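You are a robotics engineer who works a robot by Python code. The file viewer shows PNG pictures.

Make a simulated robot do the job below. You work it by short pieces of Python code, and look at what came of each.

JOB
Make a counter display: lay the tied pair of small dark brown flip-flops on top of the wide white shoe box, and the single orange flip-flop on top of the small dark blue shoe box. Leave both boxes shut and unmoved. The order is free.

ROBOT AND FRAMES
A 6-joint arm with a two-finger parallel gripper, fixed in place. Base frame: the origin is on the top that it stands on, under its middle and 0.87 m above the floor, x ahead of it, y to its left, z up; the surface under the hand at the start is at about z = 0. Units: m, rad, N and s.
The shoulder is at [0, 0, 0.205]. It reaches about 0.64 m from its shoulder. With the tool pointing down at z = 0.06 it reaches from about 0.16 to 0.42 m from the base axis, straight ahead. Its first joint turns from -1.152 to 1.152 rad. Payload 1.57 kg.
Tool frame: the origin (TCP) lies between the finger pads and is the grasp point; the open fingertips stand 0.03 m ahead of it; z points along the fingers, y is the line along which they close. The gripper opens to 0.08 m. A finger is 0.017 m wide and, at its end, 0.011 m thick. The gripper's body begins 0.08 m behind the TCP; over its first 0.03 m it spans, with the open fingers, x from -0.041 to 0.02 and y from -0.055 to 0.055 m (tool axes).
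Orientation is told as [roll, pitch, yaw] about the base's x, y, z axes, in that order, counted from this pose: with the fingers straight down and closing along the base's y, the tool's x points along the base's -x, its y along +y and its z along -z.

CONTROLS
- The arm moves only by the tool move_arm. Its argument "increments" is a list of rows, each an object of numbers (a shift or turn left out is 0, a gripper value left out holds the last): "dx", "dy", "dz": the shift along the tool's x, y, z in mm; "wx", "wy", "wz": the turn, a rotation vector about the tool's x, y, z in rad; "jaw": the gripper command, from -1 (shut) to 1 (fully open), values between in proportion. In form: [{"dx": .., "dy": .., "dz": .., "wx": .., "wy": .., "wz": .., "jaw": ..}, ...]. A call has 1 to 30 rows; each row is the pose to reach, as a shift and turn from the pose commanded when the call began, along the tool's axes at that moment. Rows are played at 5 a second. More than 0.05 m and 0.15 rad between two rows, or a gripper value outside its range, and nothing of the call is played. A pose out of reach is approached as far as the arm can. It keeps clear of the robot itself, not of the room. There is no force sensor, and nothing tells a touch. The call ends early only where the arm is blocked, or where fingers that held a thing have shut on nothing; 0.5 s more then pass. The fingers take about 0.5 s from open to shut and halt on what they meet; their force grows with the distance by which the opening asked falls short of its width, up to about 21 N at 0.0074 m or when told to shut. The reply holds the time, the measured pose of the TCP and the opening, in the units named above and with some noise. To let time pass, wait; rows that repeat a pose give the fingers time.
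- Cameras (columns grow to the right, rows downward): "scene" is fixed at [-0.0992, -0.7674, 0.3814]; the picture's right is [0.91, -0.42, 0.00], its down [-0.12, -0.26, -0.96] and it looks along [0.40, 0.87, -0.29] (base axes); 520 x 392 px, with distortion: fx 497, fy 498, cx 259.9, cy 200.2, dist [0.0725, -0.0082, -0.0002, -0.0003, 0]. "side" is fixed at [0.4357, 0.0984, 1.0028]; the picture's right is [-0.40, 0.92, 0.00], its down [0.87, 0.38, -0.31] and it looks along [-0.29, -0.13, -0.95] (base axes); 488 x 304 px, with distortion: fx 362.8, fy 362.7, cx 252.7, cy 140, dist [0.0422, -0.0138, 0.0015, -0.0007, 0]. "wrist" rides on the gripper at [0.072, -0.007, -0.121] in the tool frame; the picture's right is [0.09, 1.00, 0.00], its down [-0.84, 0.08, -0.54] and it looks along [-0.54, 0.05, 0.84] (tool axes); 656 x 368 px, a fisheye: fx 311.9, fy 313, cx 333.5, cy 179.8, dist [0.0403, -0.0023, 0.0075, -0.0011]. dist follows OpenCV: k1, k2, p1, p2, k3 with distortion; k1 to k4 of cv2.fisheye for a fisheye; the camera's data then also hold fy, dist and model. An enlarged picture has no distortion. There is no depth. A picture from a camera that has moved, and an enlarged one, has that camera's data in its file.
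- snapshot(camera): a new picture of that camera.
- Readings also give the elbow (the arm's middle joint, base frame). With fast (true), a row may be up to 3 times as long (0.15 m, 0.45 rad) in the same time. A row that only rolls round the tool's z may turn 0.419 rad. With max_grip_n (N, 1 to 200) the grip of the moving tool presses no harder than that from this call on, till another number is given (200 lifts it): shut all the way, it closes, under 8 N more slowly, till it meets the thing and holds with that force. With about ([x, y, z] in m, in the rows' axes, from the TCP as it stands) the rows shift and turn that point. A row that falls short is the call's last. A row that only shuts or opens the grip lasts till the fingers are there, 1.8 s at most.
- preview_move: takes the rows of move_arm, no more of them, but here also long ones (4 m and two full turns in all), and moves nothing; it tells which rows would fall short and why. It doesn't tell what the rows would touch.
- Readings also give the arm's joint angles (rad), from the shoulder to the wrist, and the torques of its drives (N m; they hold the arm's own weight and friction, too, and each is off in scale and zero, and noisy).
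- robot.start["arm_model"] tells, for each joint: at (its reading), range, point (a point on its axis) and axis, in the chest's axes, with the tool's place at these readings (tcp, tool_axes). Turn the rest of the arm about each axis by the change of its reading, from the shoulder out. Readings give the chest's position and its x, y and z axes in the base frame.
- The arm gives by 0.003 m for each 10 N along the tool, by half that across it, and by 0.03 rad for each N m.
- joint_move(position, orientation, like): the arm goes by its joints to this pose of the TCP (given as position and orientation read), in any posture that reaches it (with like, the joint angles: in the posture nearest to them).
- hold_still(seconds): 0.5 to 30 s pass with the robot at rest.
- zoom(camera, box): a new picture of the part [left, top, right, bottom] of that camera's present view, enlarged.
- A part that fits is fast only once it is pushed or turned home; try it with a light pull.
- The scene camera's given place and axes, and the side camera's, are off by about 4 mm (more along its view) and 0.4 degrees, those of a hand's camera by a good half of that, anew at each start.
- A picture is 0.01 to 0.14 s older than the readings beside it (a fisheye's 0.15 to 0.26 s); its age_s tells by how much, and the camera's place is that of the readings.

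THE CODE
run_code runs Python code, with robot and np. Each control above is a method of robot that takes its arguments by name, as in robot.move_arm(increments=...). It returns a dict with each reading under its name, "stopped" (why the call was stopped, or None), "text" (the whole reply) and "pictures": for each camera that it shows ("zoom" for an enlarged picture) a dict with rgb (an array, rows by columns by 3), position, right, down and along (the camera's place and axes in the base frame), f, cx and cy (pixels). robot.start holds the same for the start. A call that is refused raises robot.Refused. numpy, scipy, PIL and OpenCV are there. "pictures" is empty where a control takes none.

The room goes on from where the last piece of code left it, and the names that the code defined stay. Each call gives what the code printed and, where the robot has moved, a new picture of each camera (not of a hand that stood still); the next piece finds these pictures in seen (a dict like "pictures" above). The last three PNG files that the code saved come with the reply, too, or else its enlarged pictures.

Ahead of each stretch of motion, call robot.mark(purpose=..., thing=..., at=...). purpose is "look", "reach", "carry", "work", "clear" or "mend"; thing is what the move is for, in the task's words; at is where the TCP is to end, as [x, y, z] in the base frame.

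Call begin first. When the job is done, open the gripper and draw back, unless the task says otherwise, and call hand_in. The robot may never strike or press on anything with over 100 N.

Request:
begin()

```text
The code runs in /workdir/runs/start0.
time: 0.0
position: [0.2037, -0.1054, 0.2561]
orientation: [-0.003, 0.0, -0.001]
width: 0.0798
joint angles: [0.297, 0.051, 0.0, 1.433, -0.003, 1.656, -0.297]
joint torques: [-0.01, -3.26, -0.1, -2.83, -0.41, 0.04, 0.0]
elbow: [0.0329, -0.0097, 0.4273]
chest position: [-0.0007, 0.0, 0.2046]
chest axes: [[1.0, 0.0, 0.0], [0.0, 1.0, 0.0], [0.0, 0.0, 1.0]]
at 0 s; pictures: scene, wrist, side
```

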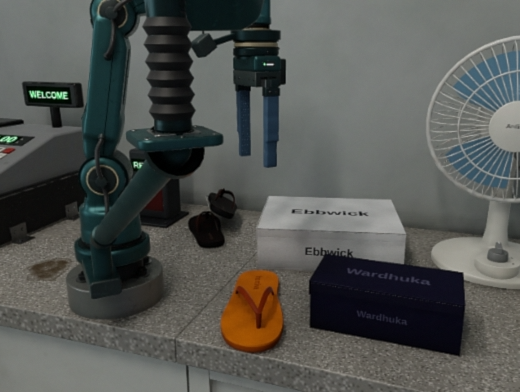

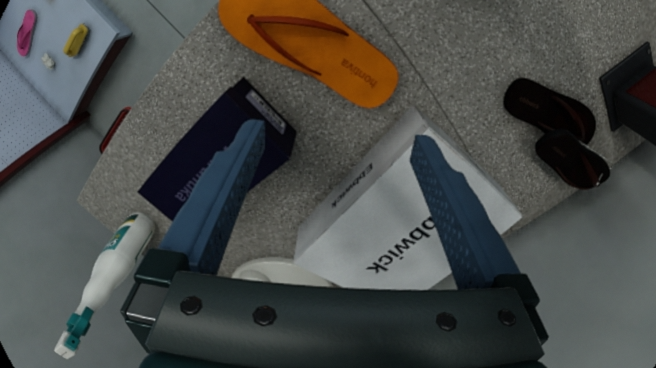

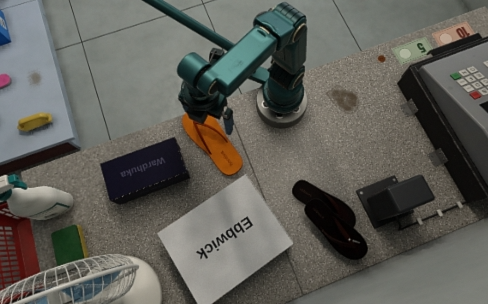

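```python
import json
print(robot.start.keys())
print(robot.start["arm_model"])
for k,v in robot.start["pictures"].items():
    print(k, {a:b for a,b in v.items() if a!='rgb'})
from PIL import Image
def sv(p,n): Image.fromarray(p['rgb']).save(n)
Z={}
def zm(name,cam,box):
    r=robot.zoom(camera=cam,box=box)
    p=r['pictures']['zoom']; Z[name]=p; sv(p,name+'.png')
    print(name,p['rgb'].shape,{a:b for a,b in p.items() if a!='rgb'})
    return p
zm('s_pair','side',[275,165,385,275])
zm('c_pair','scene',[170,175,255,260])
zm('w_pair','wrist',[485,60,625,200])
```

```text
dict_keys(['stopped', 'text', 'time', 'position', 'orientation', 'width', 'joint angles', 'joint torques', 'elbow', 'chest position', 'chest axes', 'pictures', 'arm_model'])
{'at': [0.29618, 0.05114, 0.0, 1.43274, -0.00279, 1.65702, -0.29618], 'range': [[-1.11701, 1.11701], [-1.46608, 2.05949], [0.0, 0.0], [0.03491, 2.56563], [-2.86234, 2.86234], [-2.00713, 2.00713], [-3.00197, 3.00197]], 'point': [[0.0, 0.0, -0.105], [0.0, 0.0, 0.0], [0.0033, -0.001, 0.068], [0.0335, -0.0102, 0.2253], [0.0904, -0.0276, 0.2541], [0.2038, -0.1045, 0.2656], [0.2038, -0.1046, 0.2066]], 'axis': [[0.0, 0.0, -1.0], [0.2918, 0.9565, 0.0], [0.0, 0.0, 0.0], [0.2918, 0.9565, 0.0], [0.9529, -0.2907, 0.0868], [0.2921, 0.9564, -0.0028], [-0.0001, -0.0029, -1.0]], 'slides': [False, False, False, False, False, False, False], 'tcp': [0.2038, -0.1051, 0.0516], 'tool_axes': [[-1.0, 0.0002, 0.0001], [0.0002, 1.0, -0.0029], [-0.0001, -0.0029, -1.0]]}
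scene {'position': array([-0.0992, -0.7674,  0.3814]), 'right': array([ 0.9066, -0.4221,  0.    ]), 'down': array([-0.1217, -0.2613, -0.9576]), 'along': array([ 0.4042,  0.8681, -0.2882]), 'f': 497.0, 'cx': 259.9, 'cy': 200.2, 'fy': 498.0, 'dist': array([ 0.0725, -0.0082, -0.0002, -0.0003,  0.    ]), 'model': 'radial', 'age_s': 0.094}
wrist {'position': array([ 0.1319, -0.1119,  0.3783]), 'right': array([-0.0918,  0.9958, -0.0031]), 'down': array([0.8379, 0.0789, 0.5401]), 'along': array([ 0.538 ,  0.047 , -0.8416]), 'f': 311.9, 'cx': 333.5, 'cy': 179.8, 'fy': 313.0, 'dist': array([ 0.0403, -0.0023,  0.0075, -0.0011]), 'model': 'fisheye', 'age_s': 0.24}
side {'position': array([0.4357, 0.0984, 1.0028]), 'right': array([-0.4001,  0.9165,  0.    ]), 'down': array([ 0.8704,  0.38  , -0.313 ]), 'along': array([-0.2869, -0.1252, -0.9497]), 'f': 362.8, 'cx': 252.7, 'cy': 140.0, 'fy': 362.7, 'dist': array([ 0.0422, -0.0138,  0.0015, -0.0007,  0.    ]), 'model': 'radial', 'age_s': 0.046}
s_pair (308, 488, 3) {'position': array([0.4357, 0.0984, 1.0028]), 'right': array([-0.4001,  0.9165,  0.    ]), 'down': array([ 0.8704,  0.38  , -0.313 ]), 'along': array([-0.2869, -0.1252, -0.9497]), 'f': 1023.8, 'cx': 26.9, 'cy': -70.2, 'age_s': 0.046}
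c_pair (392, 520, 3) {'position': array([-0.0992, -0.7674,  0.3814]), 'right': array([ 0.9066, -0.4221,  0.    ]), 'down': array([-0.1217, -0.2613, -0.9576]), 'along': array([ 0.4042,  0.8681, -0.2882]), 'f': 2294.7, 'cx': 478.2, 'cy': 116.1, 'age_s': 0.094}
w_pair (656, 656, 3) {'position': array([ 0.1319, -0.1119,  0.3783]), 'right': array([-0.0918,  0.9958, -0.0031]), 'down': array([0.8379, 0.0789, 0.5401]), 'along': array([ 0.538 ,  0.047 , -0.8416]), 'f': 792.8, 'cx': -414.6, 'cy': 512.2, 'age_s': 0.24}
at 0 s; pictures: s_pair.png, c_pair.png, w_pair.png
```

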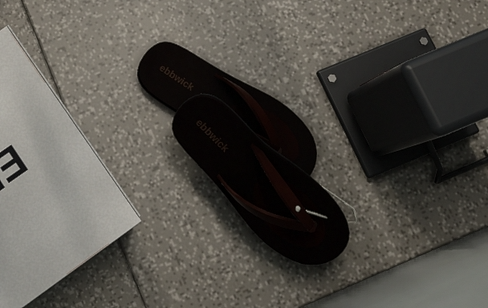

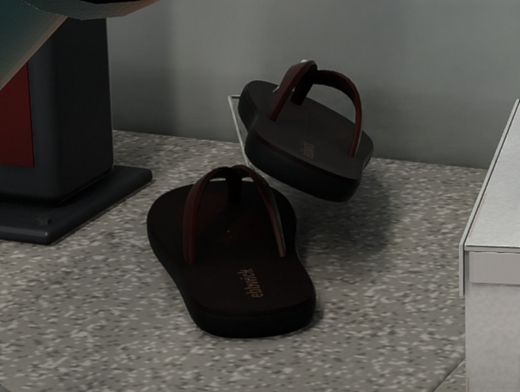

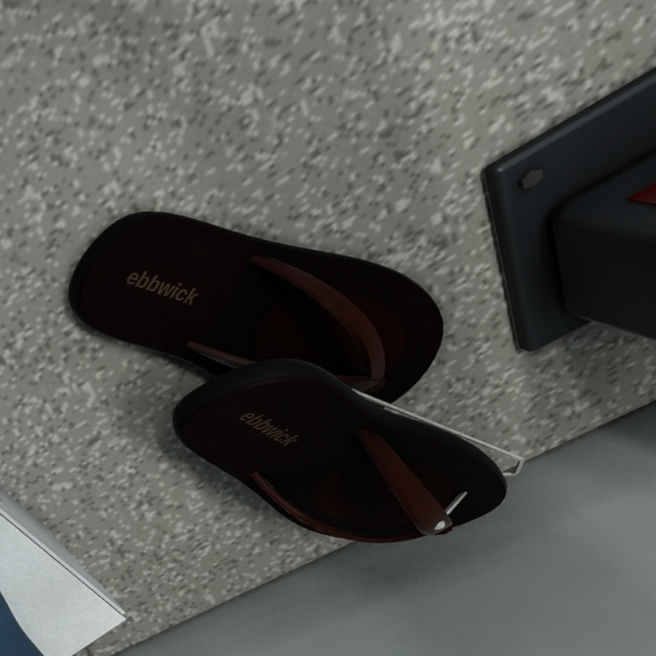

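```python
import cv2
def br(p,n,g=0.45,s=2):
    im=(255*(p['rgb']/255.)**g).astype(np.uint8)
    im=cv2.resize(im,None,fx=s,fy=s,interpolation=cv2.INTER_CUBIC)
    Image.fromarray(im).save(n)
p=zm('s_pair2','side',[285,175,375,265])
p=zm('c_pair2','scene',[180,183,245,252])
br(Z['s_pair2'],'a.png');br(Z['c_pair2'],'b.png');br(Z['w_pair'],'c.png',s=1.5)
```

```text
s_pair2 (308, 488, 3) {'position': array([0.4357, 0.0984, 1.0028]), 'right': array([-0.4001,  0.9165,  0.    ]), 'down': array([ 0.8704,  0.38  , -0.313 ]), 'along': array([-0.2869, -0.1252, -0.9497]), 'f': 1250.4, 'cx': -21.4, 'cy': -120.1, 'age_s': 0.046}
c_pair2 (392, 520, 3) {'position': array([-0.0992, -0.7674,  0.3814]), 'right': array([ 0.9066, -0.4221,  0.    ]), 'down': array([-0.1217, -0.2613, -0.9576]), 'along': array([ 0.4042,  0.8681, -0.2882]), 'f': 2831.2, 'cx': 529.2, 'cy': 97.5, 'age_s': 0.094}
at 0 s; pictures: a.png, b.png, c.png
```

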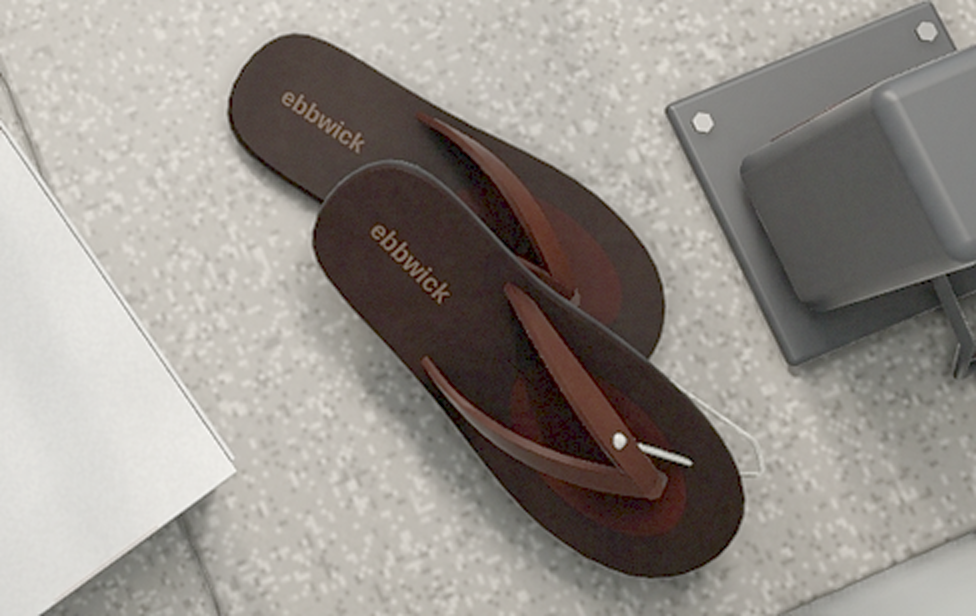

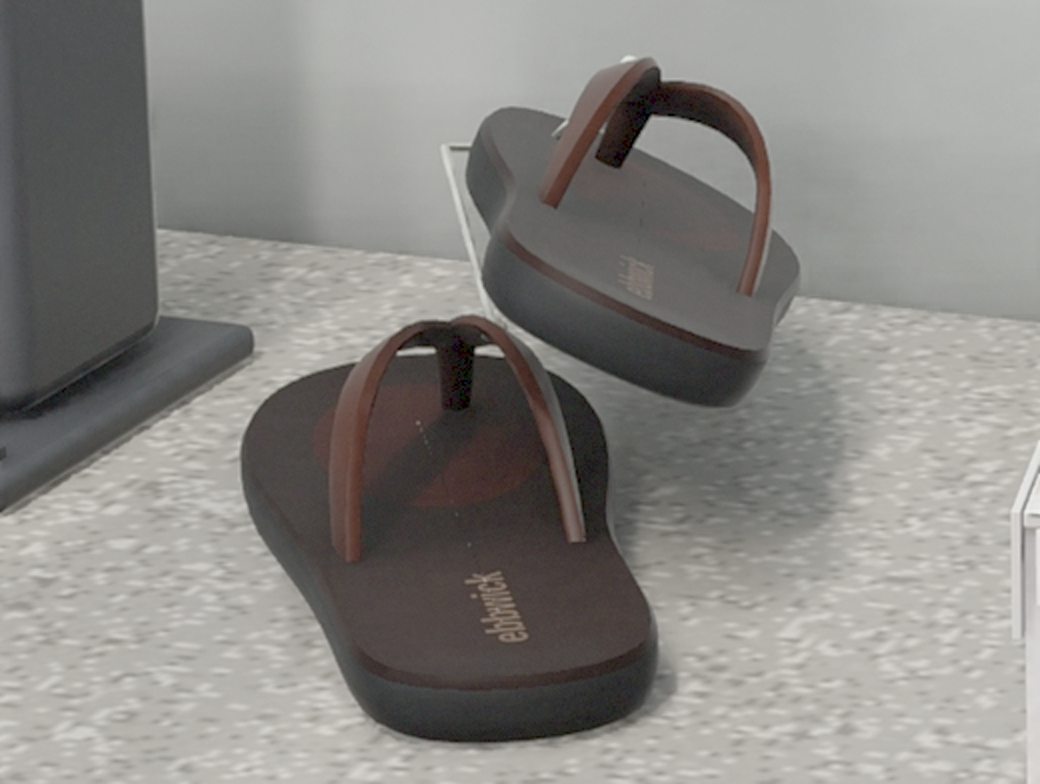

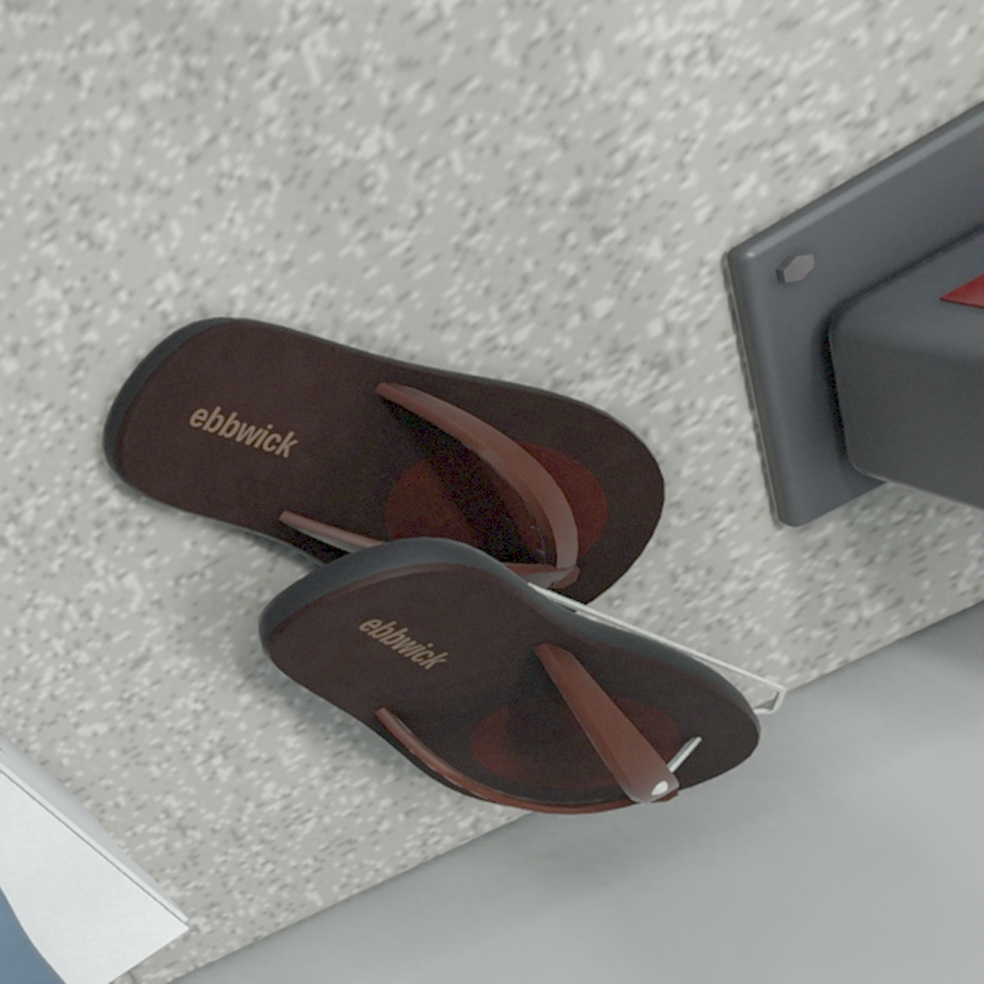

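```python
def ray(p,u,v):
    if 'dist' in p and p.get('model')=='fisheye':
        K=np.array([[p['f'],0,p['cx']],[0,p['fy'],p['cy']],[0,0,1]])
        x,y=cv2.fisheye.undistortPoints(np.array([[[u,v]]],float),K,np.array(p['dist']))[0,0]
    elif 'dist' in p:
        K=np.array([[p['f'],0,p['cx']],[0,p['fy'],p['cy']],[0,0,1]])
        x,y=cv2.undistortPoints(np.array([[[u,v]]],float),K,np.array(p['dist']))[0,0]
    else:
        x=(u-p['cx'])/p['f'];y=(v-p['cy'])/p.get('fy',p['f'])
    d=x*np.array(p['right'])+y*np.array(p['down'])+np.array(p['along'])
    return np.array(p['position']),d/np.linalg.norm(d)
def tri(obs):
    A=np.zeros((3,3));b=np.zeros(3);R=[]
    for p,u,v in obs:
        o,d=ray(p,u,v);M=np.eye(3)-np.outer(d,d);A+=M;b+=M@o;R.append((o,M))
    X=np.linalg.solve(A,b)
    return X.round(4),[round(float(np.linalg.norm(M@(X-o)))*1000,1) for o,M in R]
def onz(p,u,v,z):
    o,d=ray(p,u,v);return (o+d*(z-o[2])/d[2]).round(4)
def proj(p,X):
    X=np.atleast_2d(X)-np.array(p['position'])
    c=np.stack([X@p['right'],X@p['down'],X@p['along']],1)
    K=np.array([[p['f'],0,p['cx']],[0,p.get('fy',p['f']),p['cy']],[0,0,1]])
    if p.get('model')=='fisheye':
        return cv2.fisheye.projectPoints(c[None],np.zeros(3),np.zeros(3),K,np.array(p['dist']))[0].reshape(-1,2)
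    return cv2.projectPoints(c,np.zeros(3),np.zeros(3),K,np.array(p.get('dist',np.zeros(5))))[0].reshape(-1,2)
S=lambda u,v:(Z['s_pair2'],(u+.5)/2-.5,(v+.5)/2-.5)
C=lambda u,v:(Z['c_pair2'],(u+.5)/2-.5,(v+.5)/2-.5)
W=lambda u,v:(Z['w_pair'],(u+.5)/1.5-.5,(v+.5)/1.5-.5)
print('bead',tri([S(619,440),C(628,58),W(659,789)]))
print('U anchor R',tri([S(510,287),C(548,205),W(540,648)]))
print('U anchor L',tri([S(427,360),C(747,294),W(381,712)]))
print('U e',tri([S(377,231),C(636,296),W(366,624)]))
print('U k',tri([S(445,298),C(640,260),W(440,664)]))
print('L anchor R',tri([S(422,117),C(348,560),W(380,388)]))
print('L anchor L',tri([C(576,541),W(283,517)]))
print('L e',tri([S(288,99),C(512,638),W(197,416)]))
print('L k',tri([S(360,146),C(482,576),W(292,447)]))
print('tie corner',tri([S(757,440),C(445,147),W(783,692)]))
print('L apex',tri([S(572,295),C(455,325),W(565,578)]))
zm('s_or','side',[170,100,255,185]);zm('c_or','scene',[205,260,300,360]);zm('w_or','wrist',[205,0,415,120])
```

```text
bead (array([0.2967, 0.2965, 0.0721]), [1.4, 1.7, 1.5])
U anchor R (array([0.2593, 0.2443, 0.0596]), [1.9, 2.1, 1.7])
U anchor L (array([0.2939, 0.2277, 0.0413]), [2.0, 2.5, 1.7])
U e (array([0.2585, 0.1925, 0.0557]), [1.3, 1.7, 1.6])
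U k (array([0.271 , 0.225 , 0.0522]), [1.4, 2.2, 2.0])
L anchor R (array([0.2009, 0.1976, 0.0099]), [1.8, 2.1, 1.7])
L anchor L (array([0.2456, 0.1936, 0.0065]), [0.8, 0.8])
L e (array([0.2149, 0.1462, 0.0098]), [1.4, 2.1, 1.8])
L k (array([0.2211, 0.1795, 0.0098]), [1.5, 2.3, 2.2])
tie corner (array([0.2732, 0.3494, 0.0427]), [2.8, 2.9, 2.3])
L apex (array([0.2477, 0.2716, 0.0286]), [2.7, 2.9, 1.9])
s_or (308, 488, 3) {'position': array([0.4357, 0.0984, 1.0028]), 'right': array([-0.4001,  0.9165,  0.    ]), 'down': array([ 0.8704,  0.38  , -0.313 ]), 'along': array([-0.2869, -0.1252, -0.9497]), 'f': 1315.8, 'cx': 389.3, 'cy': 145.0, 'age_s': 0.046}
c_or (392, 520, 3) {'position': array([-0.0992, -0.7674,  0.3814]), 'right': array([ 0.9066, -0.4221,  0.    ]), 'down': array([-0.1217, -0.2613, -0.9576]), 'along': array([ 0.4042,  0.8681, -0.2882]), 'f': 1970.4, 'cx': 289.2, 'cy': -236.3, 'age_s': 0.094}
w_or (656, 656, 3) {'position': array([ 0.1319, -0.1119,  0.3783]), 'right': array([-0.0918,  0.9958, -0.0031]), 'down': array([0.8379, 0.0789, 0.5401]), 'along': array([ 0.538 ,  0.047 , -0.8416]), 'f': 840.5, 'cx': 406.9, 'cy': 692.8, 'age_s': 0.24}
at 0 s; pictures: s_or.png, c_or.png, w_or.png
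```

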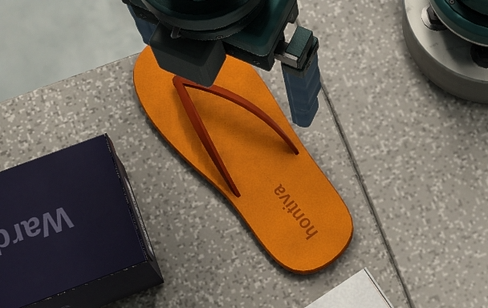

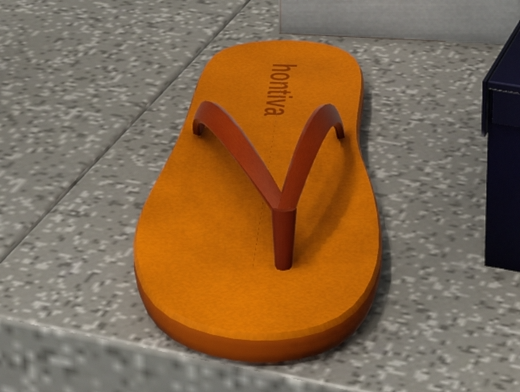

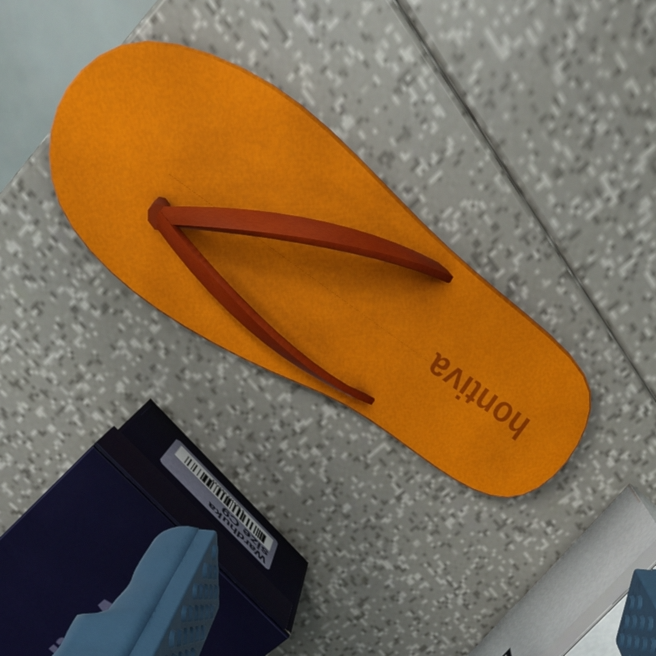

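```python
zm('s_wb','side',[150,168,300,304]);zm('c_wb','scene',[245,180,420,285]);zm('w_wb','wrist',[285,95,530,300])
br(Z['s_wb'],'a.png',g=1);br(Z['c_wb'],'b.png',g=0.8);br(Z['w_wb'],'c.png',g=0.8,s=1.5)
```

```text
s_wb (308, 488, 3) {'position': array([0.4357, 0.0984, 1.0028]), 'right': array([-0.4001,  0.9165,  0.    ]), 'down': array([ 0.8704,  0.38  , -0.313 ]), 'along': array([-0.2869, -0.1252, -0.9497]), 'f': 831.0, 'cx': 306.8, 'cy': -63.8, 'age_s': 0.046}
c_wb (392, 520, 3) {'position': array([-0.0992, -0.7674,  0.3814]), 'right': array([ 0.9066, -0.4221,  0.    ]), 'down': array([-0.1217, -0.2613, -0.9576]), 'along': array([ 0.4042,  0.8681, -0.2882]), 'f': 1486.6, 'cx': 44.6, 'cy': 99.6, 'age_s': 0.094}
w_wb (656, 656, 3) {'position': array([ 0.1319, -0.1119,  0.3783]), 'right': array([-0.0918,  0.9958, -0.0031]), 'down': array([0.8379, 0.0789, 0.5401]), 'along': array([ 0.538 ,  0.047 , -0.8416]), 'f': 715.9, 'cx': 117.2, 'cy': 276.3, 'age_s': 0.24}
at 0 s; pictures: a.png, b.png, c.png
```

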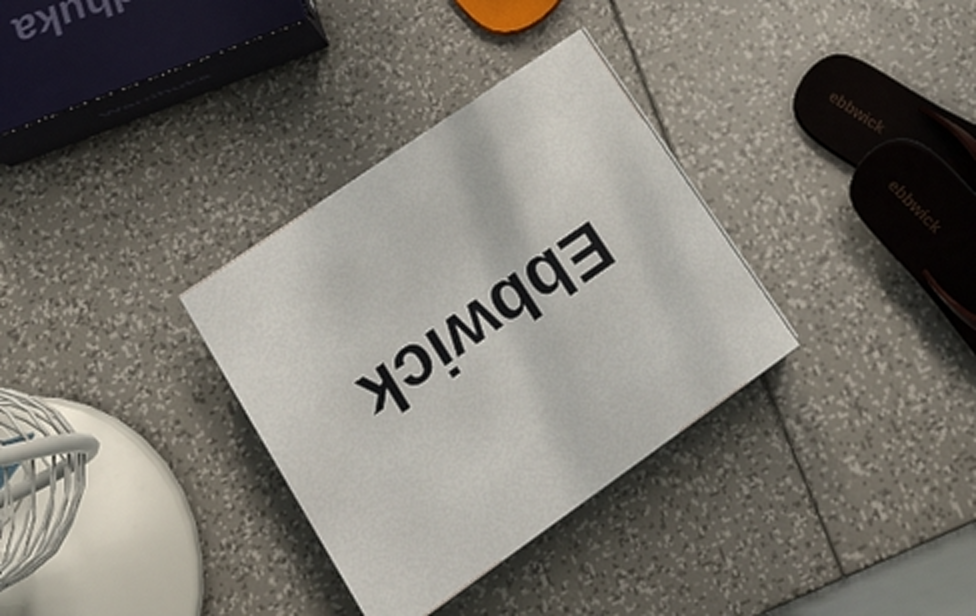

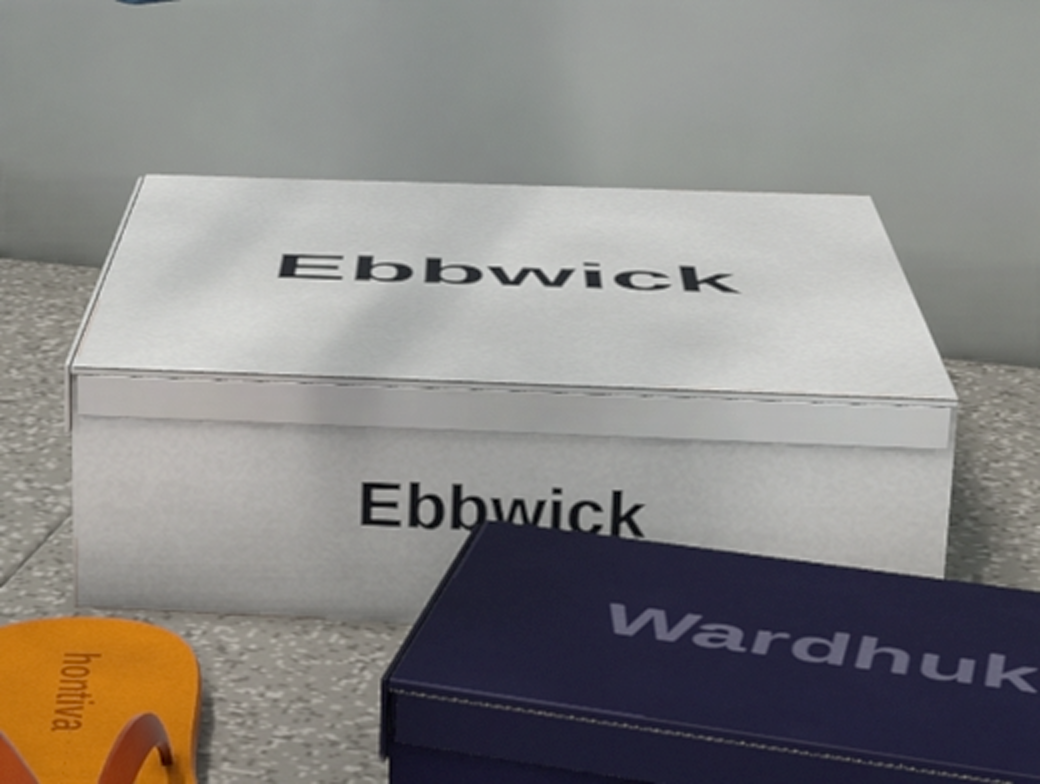

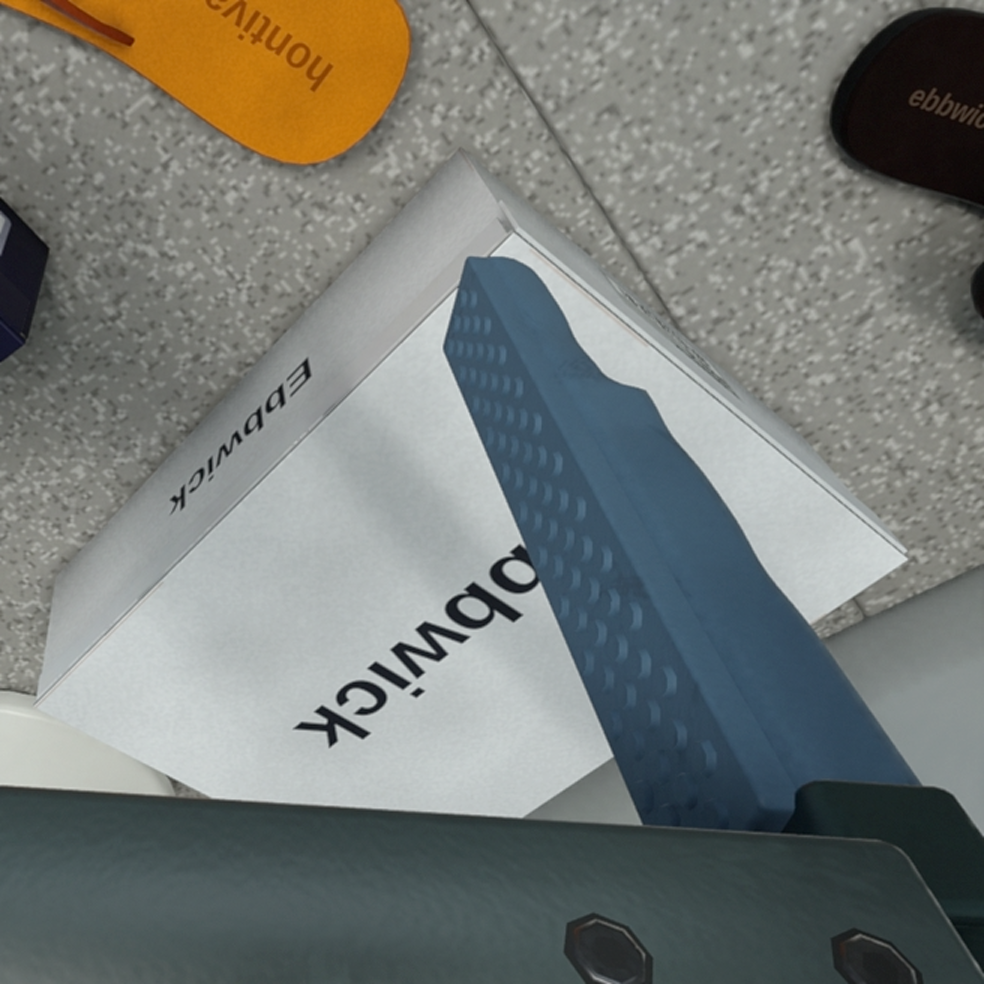

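```python
zm('s_bb','side',[92,130,198,210]);zm('c_bb','scene',[298,245,478,365]);zm('w_bb','wrist',[125,65,310,235])
br(Z['s_bb'],'a2.png',g=.5);br(Z['c_bb'],'b2.png',g=0.5);br(Z['w_bb'],'c2.png',g=0.5,s=1.5)
```

```text
s_bb (308, 488, 3) {'position': array([0.4357, 0.0984, 1.0028]), 'right': array([-0.4001,  0.9165,  0.    ]), 'down': array([ 0.8704,  0.38  , -0.313 ]), 'along': array([-0.2869, -0.1252, -0.9497]), 'f': 1400.1, 'cx': 656.7, 'cy': 38.7, 'age_s': 0.046}
c_bb (392, 520, 3) {'position': array([-0.0992, -0.7674,  0.3814]), 'right': array([ 0.9066, -0.4221,  0.    ]), 'down': array([-0.1217, -0.2613, -0.9576]), 'along': array([ 0.4042,  0.8681, -0.2882]), 'f': 1457.3, 'cx': -111.0, 'cy': -108.2, 'age_s': 0.094}
w_bb (656, 656, 3) {'position': array([ 0.1319, -0.1119,  0.3783]), 'right': array([-0.0918,  0.9958, -0.0031]), 'down': array([0.8379, 0.0789, 0.5401]), 'along': array([ 0.538 ,  0.047 , -0.8416]), 'f': 894.2, 'cx': 723.4, 'cy': 434.5, 'age_s': 0.24}
at 0 s; pictures: a2.png, b2.png, c2.png
```

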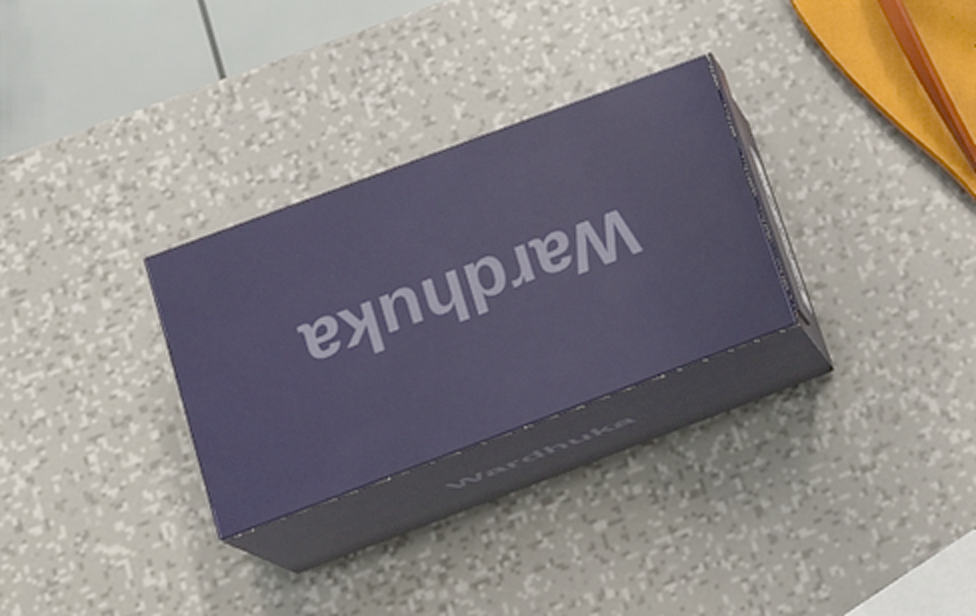

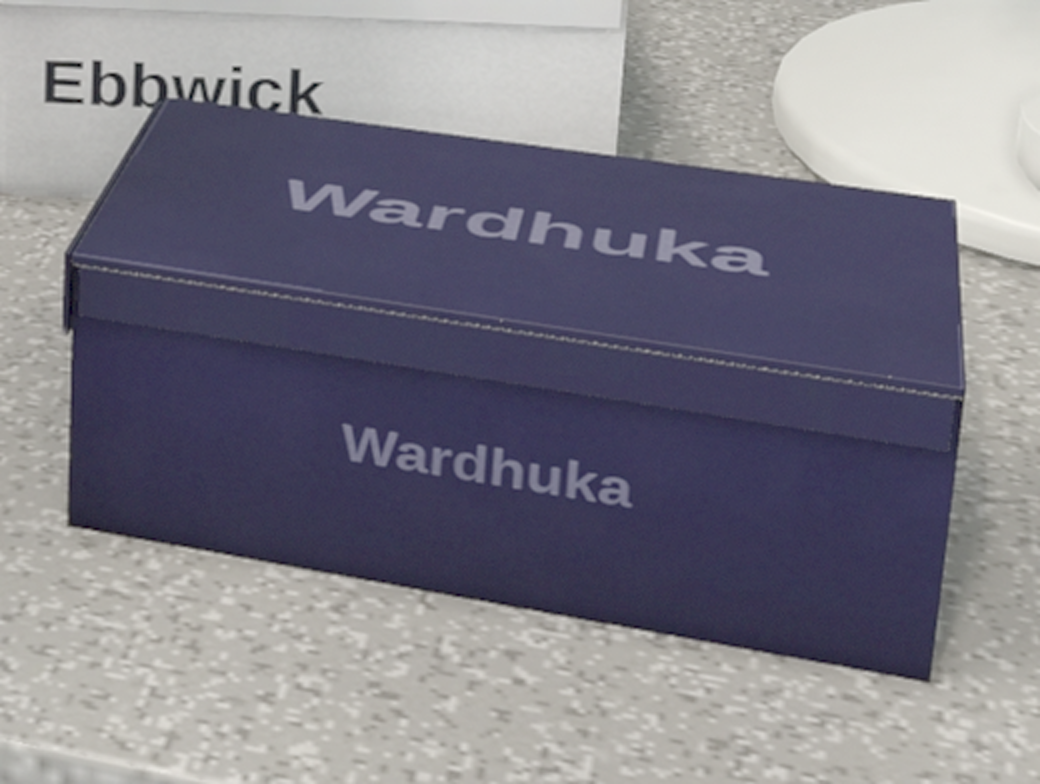

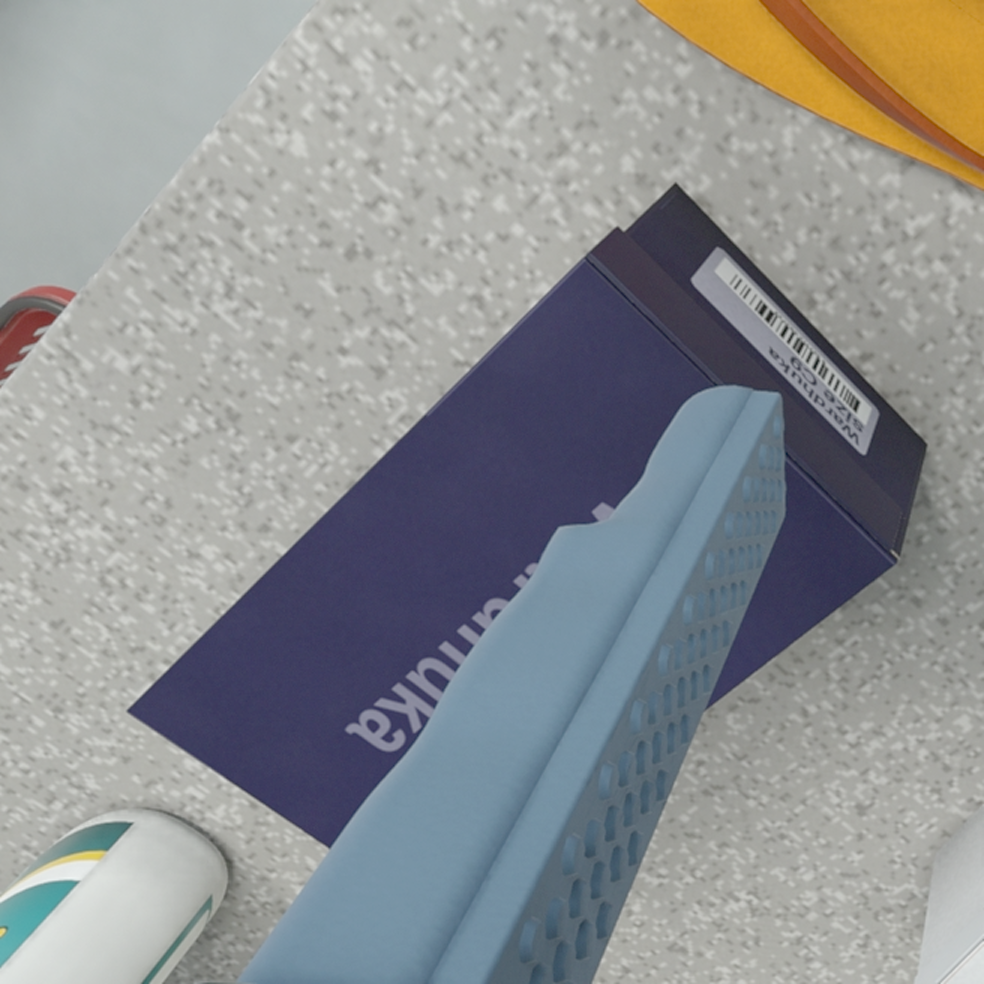

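```python
from scipy.optimize import least_squares
from scipy.spatial.transform import Rotation as Rot
def mk(n,s): return lambda u,v:(n,(u+.5)/s-.5,(v+.5)/s-.5)
S=mk('s_pair2',2);C=mk('c_pair2',2);W=mk('w_pair',1.5)
Sw=mk('s_wb',2);Cw=mk('c_wb',2);Ww=mk('w_wb',1.5)
Sb=mk('s_bb',2);Cb=mk('c_bb',2);Wb=mk('w_bb',1.5)
So=mk('s_or',1);Co=mk('c_or',1);Wo=mk('w_or',1)
P={
'bead':[S(619,440),C(628,58),W(659,789)],
'UaR':[S(510,287),C(548,205),W(540,648)],
'UaL':[S(427,360),C(747,294),W(381,712)],
'Ue':[S(377,231),C(636,296),W(366,624)],
'Uk':[S(445,298),C(640,260),W(440,664)],
'LaR':[S(422,117),C(348,560),W(380,388)],
'LaL':[C(576,541),W(283,517)],
'Le':[S(288,99),C(512,638),W(197,416)],
'Lk':[S(360,146),C(482,576),W(292,447)],
'tie':[S(757,440),C(445,147),W(783,692)],
'w1':[Sw(581,30),Cw(74,367),Ww(513,233)],
'w2':[Sw(798,346),Cw(145,175),Ww(906,559)],
'w3':[Sw(179,297),Cw(957,401),Ww(35,705)],
'w1b':[Cw(77,606),Ww(461,149)],
'wi':[Sw(453,373),Cw(592,265),Ww(418,693)],
'b1':[Sb(707,56),Cb(73,253),Wb(587,259)],
'b2':[Sb(795,321),Cb(168,98),Wb(895,562)],
'b3':[Sb(146,260),Cb(963,388),Wb(128,711)],
'b4':[Sb(221,539),Cb(955,201)],
'b1b':[Cb(69,525),Wb(676,183)],
'b2b':[Sb(833,369),Wb(927,445)],
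'oa1':[So(297,153),Co(198,133),Wo(451,280)],
'oa2':[So(238,195),Co(340,138),Wo(373,402)],
'opost':[So(178,81),Co(284,209),Wo(158,211)],
}
cams={'s':0,'c':1,'w':2}
def adj(p,x):
    q=dict(p);R=Rot.from_rotvec(x[3:6]).as_matrix()
    q['position']=np.array(p['position'])+x[:3]
    for k in('right','down','along'): q[k]=R@np.array(p[k])
    return q
names=list(P)
X0=np.array([tri([(Z[n],u,v) for n,u,v in P[k]])[0] for k in names])
def res(x):
    r=[];X=x[18:].reshape(-1,3)
    A={n:adj(Z[n],x[6*cams[n[0]]:][:6]) for n in Z if n[0] in cams}
    for k,Xi in zip(names,X):
        for n,u,v in P[k]:
            o,d=ray(A[n],u,v);e=Xi-o;r+=list((e-d*(e@d))/0.0006)
    for i,(sp,sr) in enumerate([(.003,.005),(.003,.005),(.0018,.003)]):
        r+=list(x[6*i:6*i+3]/sp)+list(x[6*i+3:6*i+6]/sr)
    D=dict(zip(names,X))
    for k in('w1b','b1b','b2b'): r.append(D[k][2]/0.001)
    for a,b in(('w1','w2'),('w1','w3'),('b1','b2'),('b1','b3'),('b1','b4')): r.append((D[a][2]-D[b][2])/0.001)
    return np.array(r)
sol=least_squares(res,np.r_[np.zeros(18),X0.ravel()])
print(sol.cost,sol.x[:18].reshape(3,6).round(4))
CAL=sol.x[:18].reshape(3,6)
D=dict(zip(names,sol.x[18:].reshape(-1,3)))
for k,x0 in zip(names,X0): print(k,D[k].round(4),x0)
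A={n:adj(Z[n],CAL[cams[n[0]]]) for n in Z}
```

```text
26.986801310191534 [[-0.0007  0.0023 -0.0041 -0.0001 -0.0018 -0.0042]
 [-0.0015 -0.0008  0.0018  0.005   0.0036 -0.0021]
 [ 0.0008 -0.0005  0.0018  0.0008 -0.0022  0.0022]]
bead [0.2981 0.2978 0.0756] [0.2967 0.2965 0.0721]
UaR [0.2608 0.246  0.0627] [0.2593 0.2443 0.0596]
UaL [0.2953 0.2293 0.0444] [0.2939 0.2277 0.0413]
Ue [0.2599 0.1944 0.0586] [0.2585 0.1925 0.0557]
Uk [0.2724 0.2267 0.0553] [0.271  0.225  0.0522]
LaR [0.2023 0.1997 0.0127] [0.2009 0.1976 0.0099]
LaL [0.2443 0.1902 0.0132] [0.2456 0.1936 0.0065]
Le [0.2163 0.1484 0.0123] [0.2149 0.1462 0.0098]
Lk [0.2225 0.1816 0.0126] [0.2211 0.1795 0.0098]
tie [0.2746 0.3504 0.0464] [0.2732 0.3494 0.0427]
w1 [2.518e-01 1.000e-04 7.890e-02] [ 0.2505 -0.0022  0.0767]
w2 [0.3627 0.1758 0.0793] [0.3615 0.1742 0.0763]
w3 [ 0.4711 -0.1388  0.0788] [ 0.4706 -0.1407  0.0766]
w1b [ 0.2529  0.0018 -0.0003] [ 0.2535  0.0024 -0.0054]
wi [0.4481 0.0133 0.0798] [0.4472 0.0116 0.0771]
b1 [ 0.2335 -0.2176  0.0744] [ 0.2327 -0.2204  0.0725]
b2 [ 0.3058 -0.1465  0.0746] [ 0.3049 -0.1489  0.0726]
b3 [ 0.3743 -0.3593  0.0742] [ 0.3739 -0.3618  0.0728]
b4 [ 0.4468 -0.2875  0.0744] [ 0.4464 -0.2905  0.0741]
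b1b [ 2.347e-01 -2.170e-01 -1.000e-04] [ 0.2345 -0.218  -0.0033]
b2b [ 3.061e-01 -1.458e-01  1.000e-04] [ 0.3047 -0.1479 -0.0009]
oa1 [ 0.1731 -0.0922  0.0097] [ 0.172  -0.0948  0.0078]
oa2 [ 0.2232 -0.1201  0.0095] [ 0.2222 -0.1227  0.0076]
opost [ 0.1606 -0.2001  0.0317] [ 0.1596 -0.2029  0.0299]
at 0 s; pictures: none, as the robot has not moved
```

```python
def onplane(ob,p0,n):
    nm,u,v=ob;o,d=ray(A[nm],u,v);return o+d*((p0-o)@n)/(d@n)
U=np.array([D[k] for k in('UaR','UaL','Ue','Uk')]);u0=U.mean(0);nU=np.linalg.svd(U-u0)[2][2];nU*=np.sign(nU[2]);print(nU,(U-u0)@nU)
outU=[(385,164),(345,178),(320,205),(313,240),(330,280),(375,330),(420,385),(470,460),(520,520),(580,560),(650,577),(700,567),(735,540),(745,500),(730,450),(690,395),(640,355),(570,310),(520,265),(480,220),(430,178)]
OU=np.array([onplane(S(*q),u0,nU) for q in outU]);print(OU.round(3))
outUw=[(430,565),(340,580),(285,615),(270,650),(310,690),(380,735),(460,790),(560,812),(680,790),(740,765),(760,730),(735,690),(660,650),(580,625),(500,582)]
OUw=np.array([onplane(W(*q),u0,nU) for q in outUw]);print(OUw.round(3))
outL=[(320,200),(270,165),(235,130),(230,95),(250,55),(290,34),(330,45),(420,100),(500,145),(590,190),(640,240),(664,300),(655,350)]
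OL=np.array([onplane(S(*q),np.array([0,0,.0126]),np.array([0,0,1.])) for q in outL]);print(OL.round(3))
im=Z['w_or']['rgb'].astype(int)
m=((im[...,0]-im[...,2])>60).astype(np.uint8)
m=cv2.morphologyEx(m,cv2.MORPH_CLOSE,np.ones((5,5),np.uint8))
c=max(cv2.findContours(m,cv2.RETR_EXTERNAL,cv2.CHAIN_APPROX_NONE)[0],key=cv2.contourArea)[:,0]
OO=np.array([onz(A['w_or'],u,v,0.0085) for u,v in c[::5]])
M=cv2.moments((OO[:,:2]*1000).astype(np.float32));oc=np.array([M['m10'],M['m01']])/M['m00']/1000
th=0.5*np.arctan2(2*M['mu11'],M['mu20']-M['mu02']);print('orange',oc,np.degrees(th))
oa=np.array([np.cos(th),np.sin(th)]);ob=np.array([-oa[1],oa[0]])
l=(OO[:,:2]-oc)@oa;w=(OO[:,:2]-oc)@ob
print(l.min(),l.max())
for s in np.arange(-.11,.12,.01):
    k=abs(l-s)<.004
    if k.any():print(round(s,3),w[k].min().round(4),w[k].max().round(4),(w[k].max()-w[k].min()).round(4))
for k in('oa1','oa2','opost'):print(k,(D[k][:2]-oc)@oa,(D[k][:2]-oc)@ob)
# top map
def px(X): X=np.atleast_2d(X);return np.stack([(0.42-X[:,1])*1300,(0.62-X[:,0])*1300],1).astype(np.int32)
img=np.full((820,1100,3),255,np.uint8)
D['w4']=D['w2']+D['w3']-D['w1']
for O,col in((OU,(200,0,0)),(OUw,(255,0,200)),(OL,(0,0,0)),(OO,(255,128,0)),(np.array([D[k] for k in('w1','w2','w4','w3')]),(100,100,100)),(np.array([D[k] for k in('b1','b2','b4','b3')]),(0,0,200))):
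    cv2.polylines(img,[px(O)],True,col,2)
cv2.circle(img,tuple(int(t) for t in px([0,0,0])[0]),95,(0,120,120),2)
Image.fromarray(img).save('map.png')
```

```text
[ 0.43668482 -0.07995588  0.89605436] [ 2.59883508e-05  2.27373857e-05  1.73986990e-05 -6.61244355e-05]
[[0.238 0.188 0.069]
 [0.247 0.176 0.063]
 [0.259 0.172 0.057]
 [0.271 0.174 0.051]
 [0.282 0.186 0.047]
 [0.292 0.208 0.044]
 [0.304 0.231 0.04 ]
 [0.321 0.258 0.034]
 [0.333 0.283 0.031]
 [0.338 0.308 0.031]
 [0.334 0.332 0.035]
 [0.324 0.347 0.041]
 [0.311 0.354 0.048]
 [0.297 0.351 0.054]
 [0.283 0.339 0.06 ]
 [0.271 0.319 0.064]
 [0.265 0.297 0.065]
 [0.26  0.269 0.065]
 [0.252 0.246 0.067]
 [0.243 0.227 0.07 ]
 [0.236 0.205 0.071]]
[[0.237 0.191 0.07 ]
 [0.245 0.174 0.064]
 [0.261 0.171 0.056]
 [0.275 0.178 0.05 ]
 [0.29  0.202 0.045]
 [0.306 0.238 0.04 ]
 [0.328 0.285 0.033]
 [0.333 0.325 0.035]
 [0.314 0.345 0.046]
 [0.299 0.347 0.053]
 [0.283 0.335 0.06 ]
 [0.268 0.31  0.065]
 [0.256 0.276 0.068]
 [0.251 0.247 0.068]
 [0.239 0.213 0.07 ]]
[[0.249 0.174 0.013]
 [0.244 0.151 0.013]
 [0.236 0.134 0.013]
 [0.224 0.127 0.013]
 [0.206 0.128 0.013]
 [0.192 0.14  0.013]
 [0.19  0.156 0.013]
 [0.196 0.197 0.013]
 [0.201 0.232 0.013]
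 [0.203 0.27  0.013]
 [0.214 0.295 0.013]
 [0.232 0.31  0.013]
 [0.252 0.313 0.013]]
orange [ 0.18250883 -0.13856624] 62.205093351499784
-0.11469864498355581 0.12223085292097795
-0.11 -0.0278 0.0208 0.0486
-0.1 -0.0356 0.0321 0.0676
-0.09 -0.0396 0.0376 0.0772
-0.08 -0.0427 0.0414 0.0841
-0.07 -0.0441 0.0439 0.088
-0.06 -0.0448 0.0455 0.0903
-0.05 -0.0449 0.0462 0.0911
-0.04 -0.0446 0.0466 0.0912
-0.03 -0.0442 0.0462 0.0904
-0.02 -0.0432 0.0451 0.0883
-0.01 -0.042 0.0437 0.0858
-0.0 -0.0407 0.0425 0.0832
0.01 -0.0384 0.0409 0.0793
0.02 -0.0369 0.0395 0.0764
0.03 -0.0356 0.0383 0.0739
0.04 -0.0355 0.0374 0.073
0.05 -0.0358 0.0366 0.0724
0.06 -0.0363 0.036 0.0722
0.07 -0.0367 0.0357 0.0724
0.08 -0.0368 0.035 0.0719
0.09 -0.0364 0.0342 0.0706
0.1 -0.0353 0.0321 0.0674
0.11 -0.0326 0.0287 0.0613
oa1 0.03662614788754338 0.029913843502813266
oa2 0.03528817876780375 -0.027440643314586427
opost -0.06459789373012477 -0.009314596510523278
at 0 s; pictures: map.png
```

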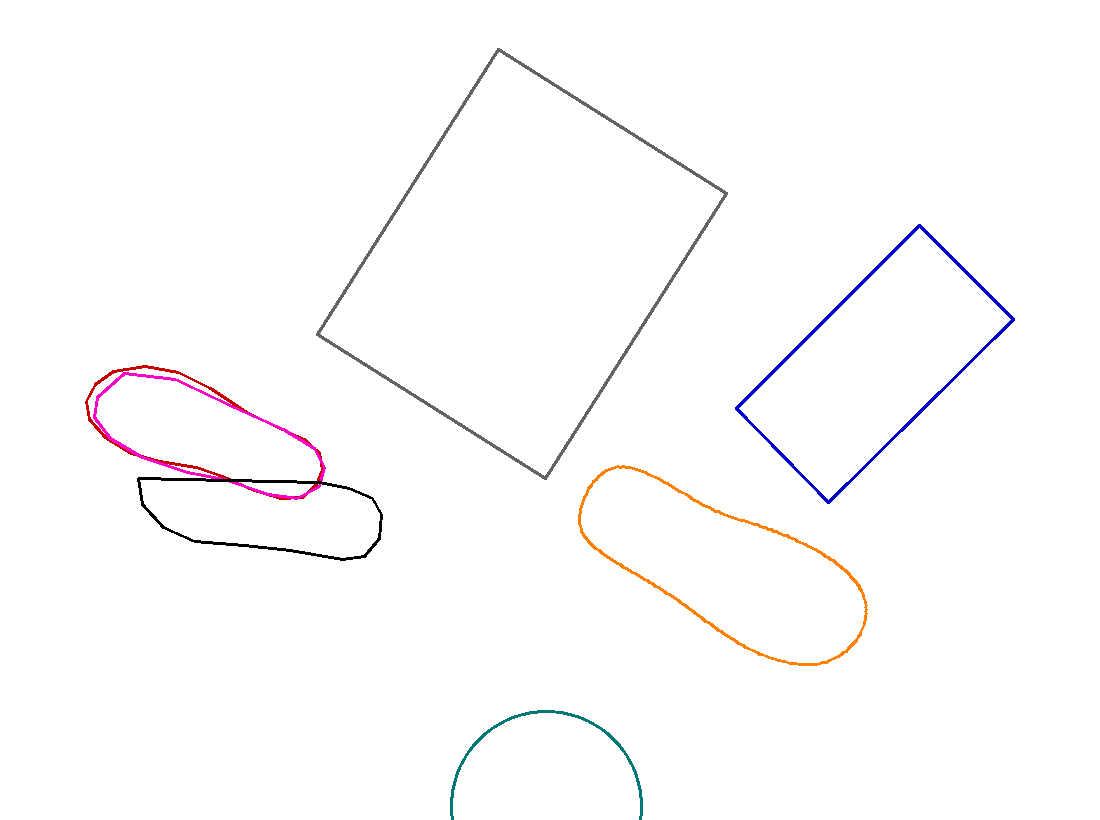

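```python
zm('c_f','scene',[220,100,300,175]);zm('w_f','wrist',[225,100,460,200]);zm('c_fan','scene',[380,20,520,300])
for n in('c_f','w_f','c_fan'):A[n]=adj(Z[n],CAL[cams[n[0]]])
Rd=np.diag([-1.,1,-1])
def Rof(o): return Rot.from_euler('xyz',o).as_matrix()@Rd
def oof(R): return Rot.from_matrix(R@Rd).as_euler('xyz')
def draw(p,pts,n,g=.7,s=2,lines=()):
    im=(255*(p['rgb']/255.)**g).astype(np.uint8)
    im=cv2.resize(im,None,fx=s,fy=s,interpolation=cv2.INTER_CUBIC)
    if len(pts):
        for u,v in proj(p,np.array(pts,float)): cv2.circle(im,(int(round((u+.5)*s-.5)),int(round((v+.5)*s-.5))),3,(255,0,0),-1)
    for L in lines:
        cv2.polylines(im,[((proj(p,np.array(L,float))+.5)*s-.5).round().astype(np.int32)],True,(0,255,0),1)
    Image.fromarray(im).save(n)
p0=np.array(robot.start['position']);R0=Rof(robot.start['orientation'])
tips=[p0+R0@np.array([x,y,z]) for x in(-.0085,.0085) for y in(-.04,.04) for z in (0,.03)]
draw(A['c_f'],tips,'a.png');draw(A['w_f'],tips,'b.png',s=1.5);draw(A['c_fan'],[],'c.png')
```

```text
c_f (392, 520, 3) {'position': array([-0.0992, -0.7674,  0.3814]), 'right': array([ 0.9066, -0.4221,  0.    ]), 'down': array([-0.1217, -0.2613, -0.9576]), 'along': array([ 0.4042,  0.8681, -0.2882]), 'f': 2612.2, 'cx': 259.3, 'cy': 523.8, 'age_s': 0.094}
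w_f (656, 656, 3) {'position': array([ 0.1319, -0.1119,  0.3783]), 'right': array([-0.0918,  0.9958, -0.0031]), 'down': array([0.8379, 0.0789, 0.5401]), 'along': array([ 0.538 ,  0.047 , -0.8416]), 'f': 816.7, 'cx': 300.5, 'cy': 411.8, 'age_s': 0.24}
c_fan (392, 520, 3) {'position': array([-0.0992, -0.7674,  0.3814]), 'right': array([ 0.9066, -0.4221,  0.    ]), 'down': array([-0.1217, -0.2613, -0.9576]), 'along': array([ 0.4042,  0.8681, -0.2882]), 'f': 704.1, 'cx': 147.4, 'cy': 251.3, 'age_s': 0.094}
at 0 s; pictures: a.png, b.png, c.png
```

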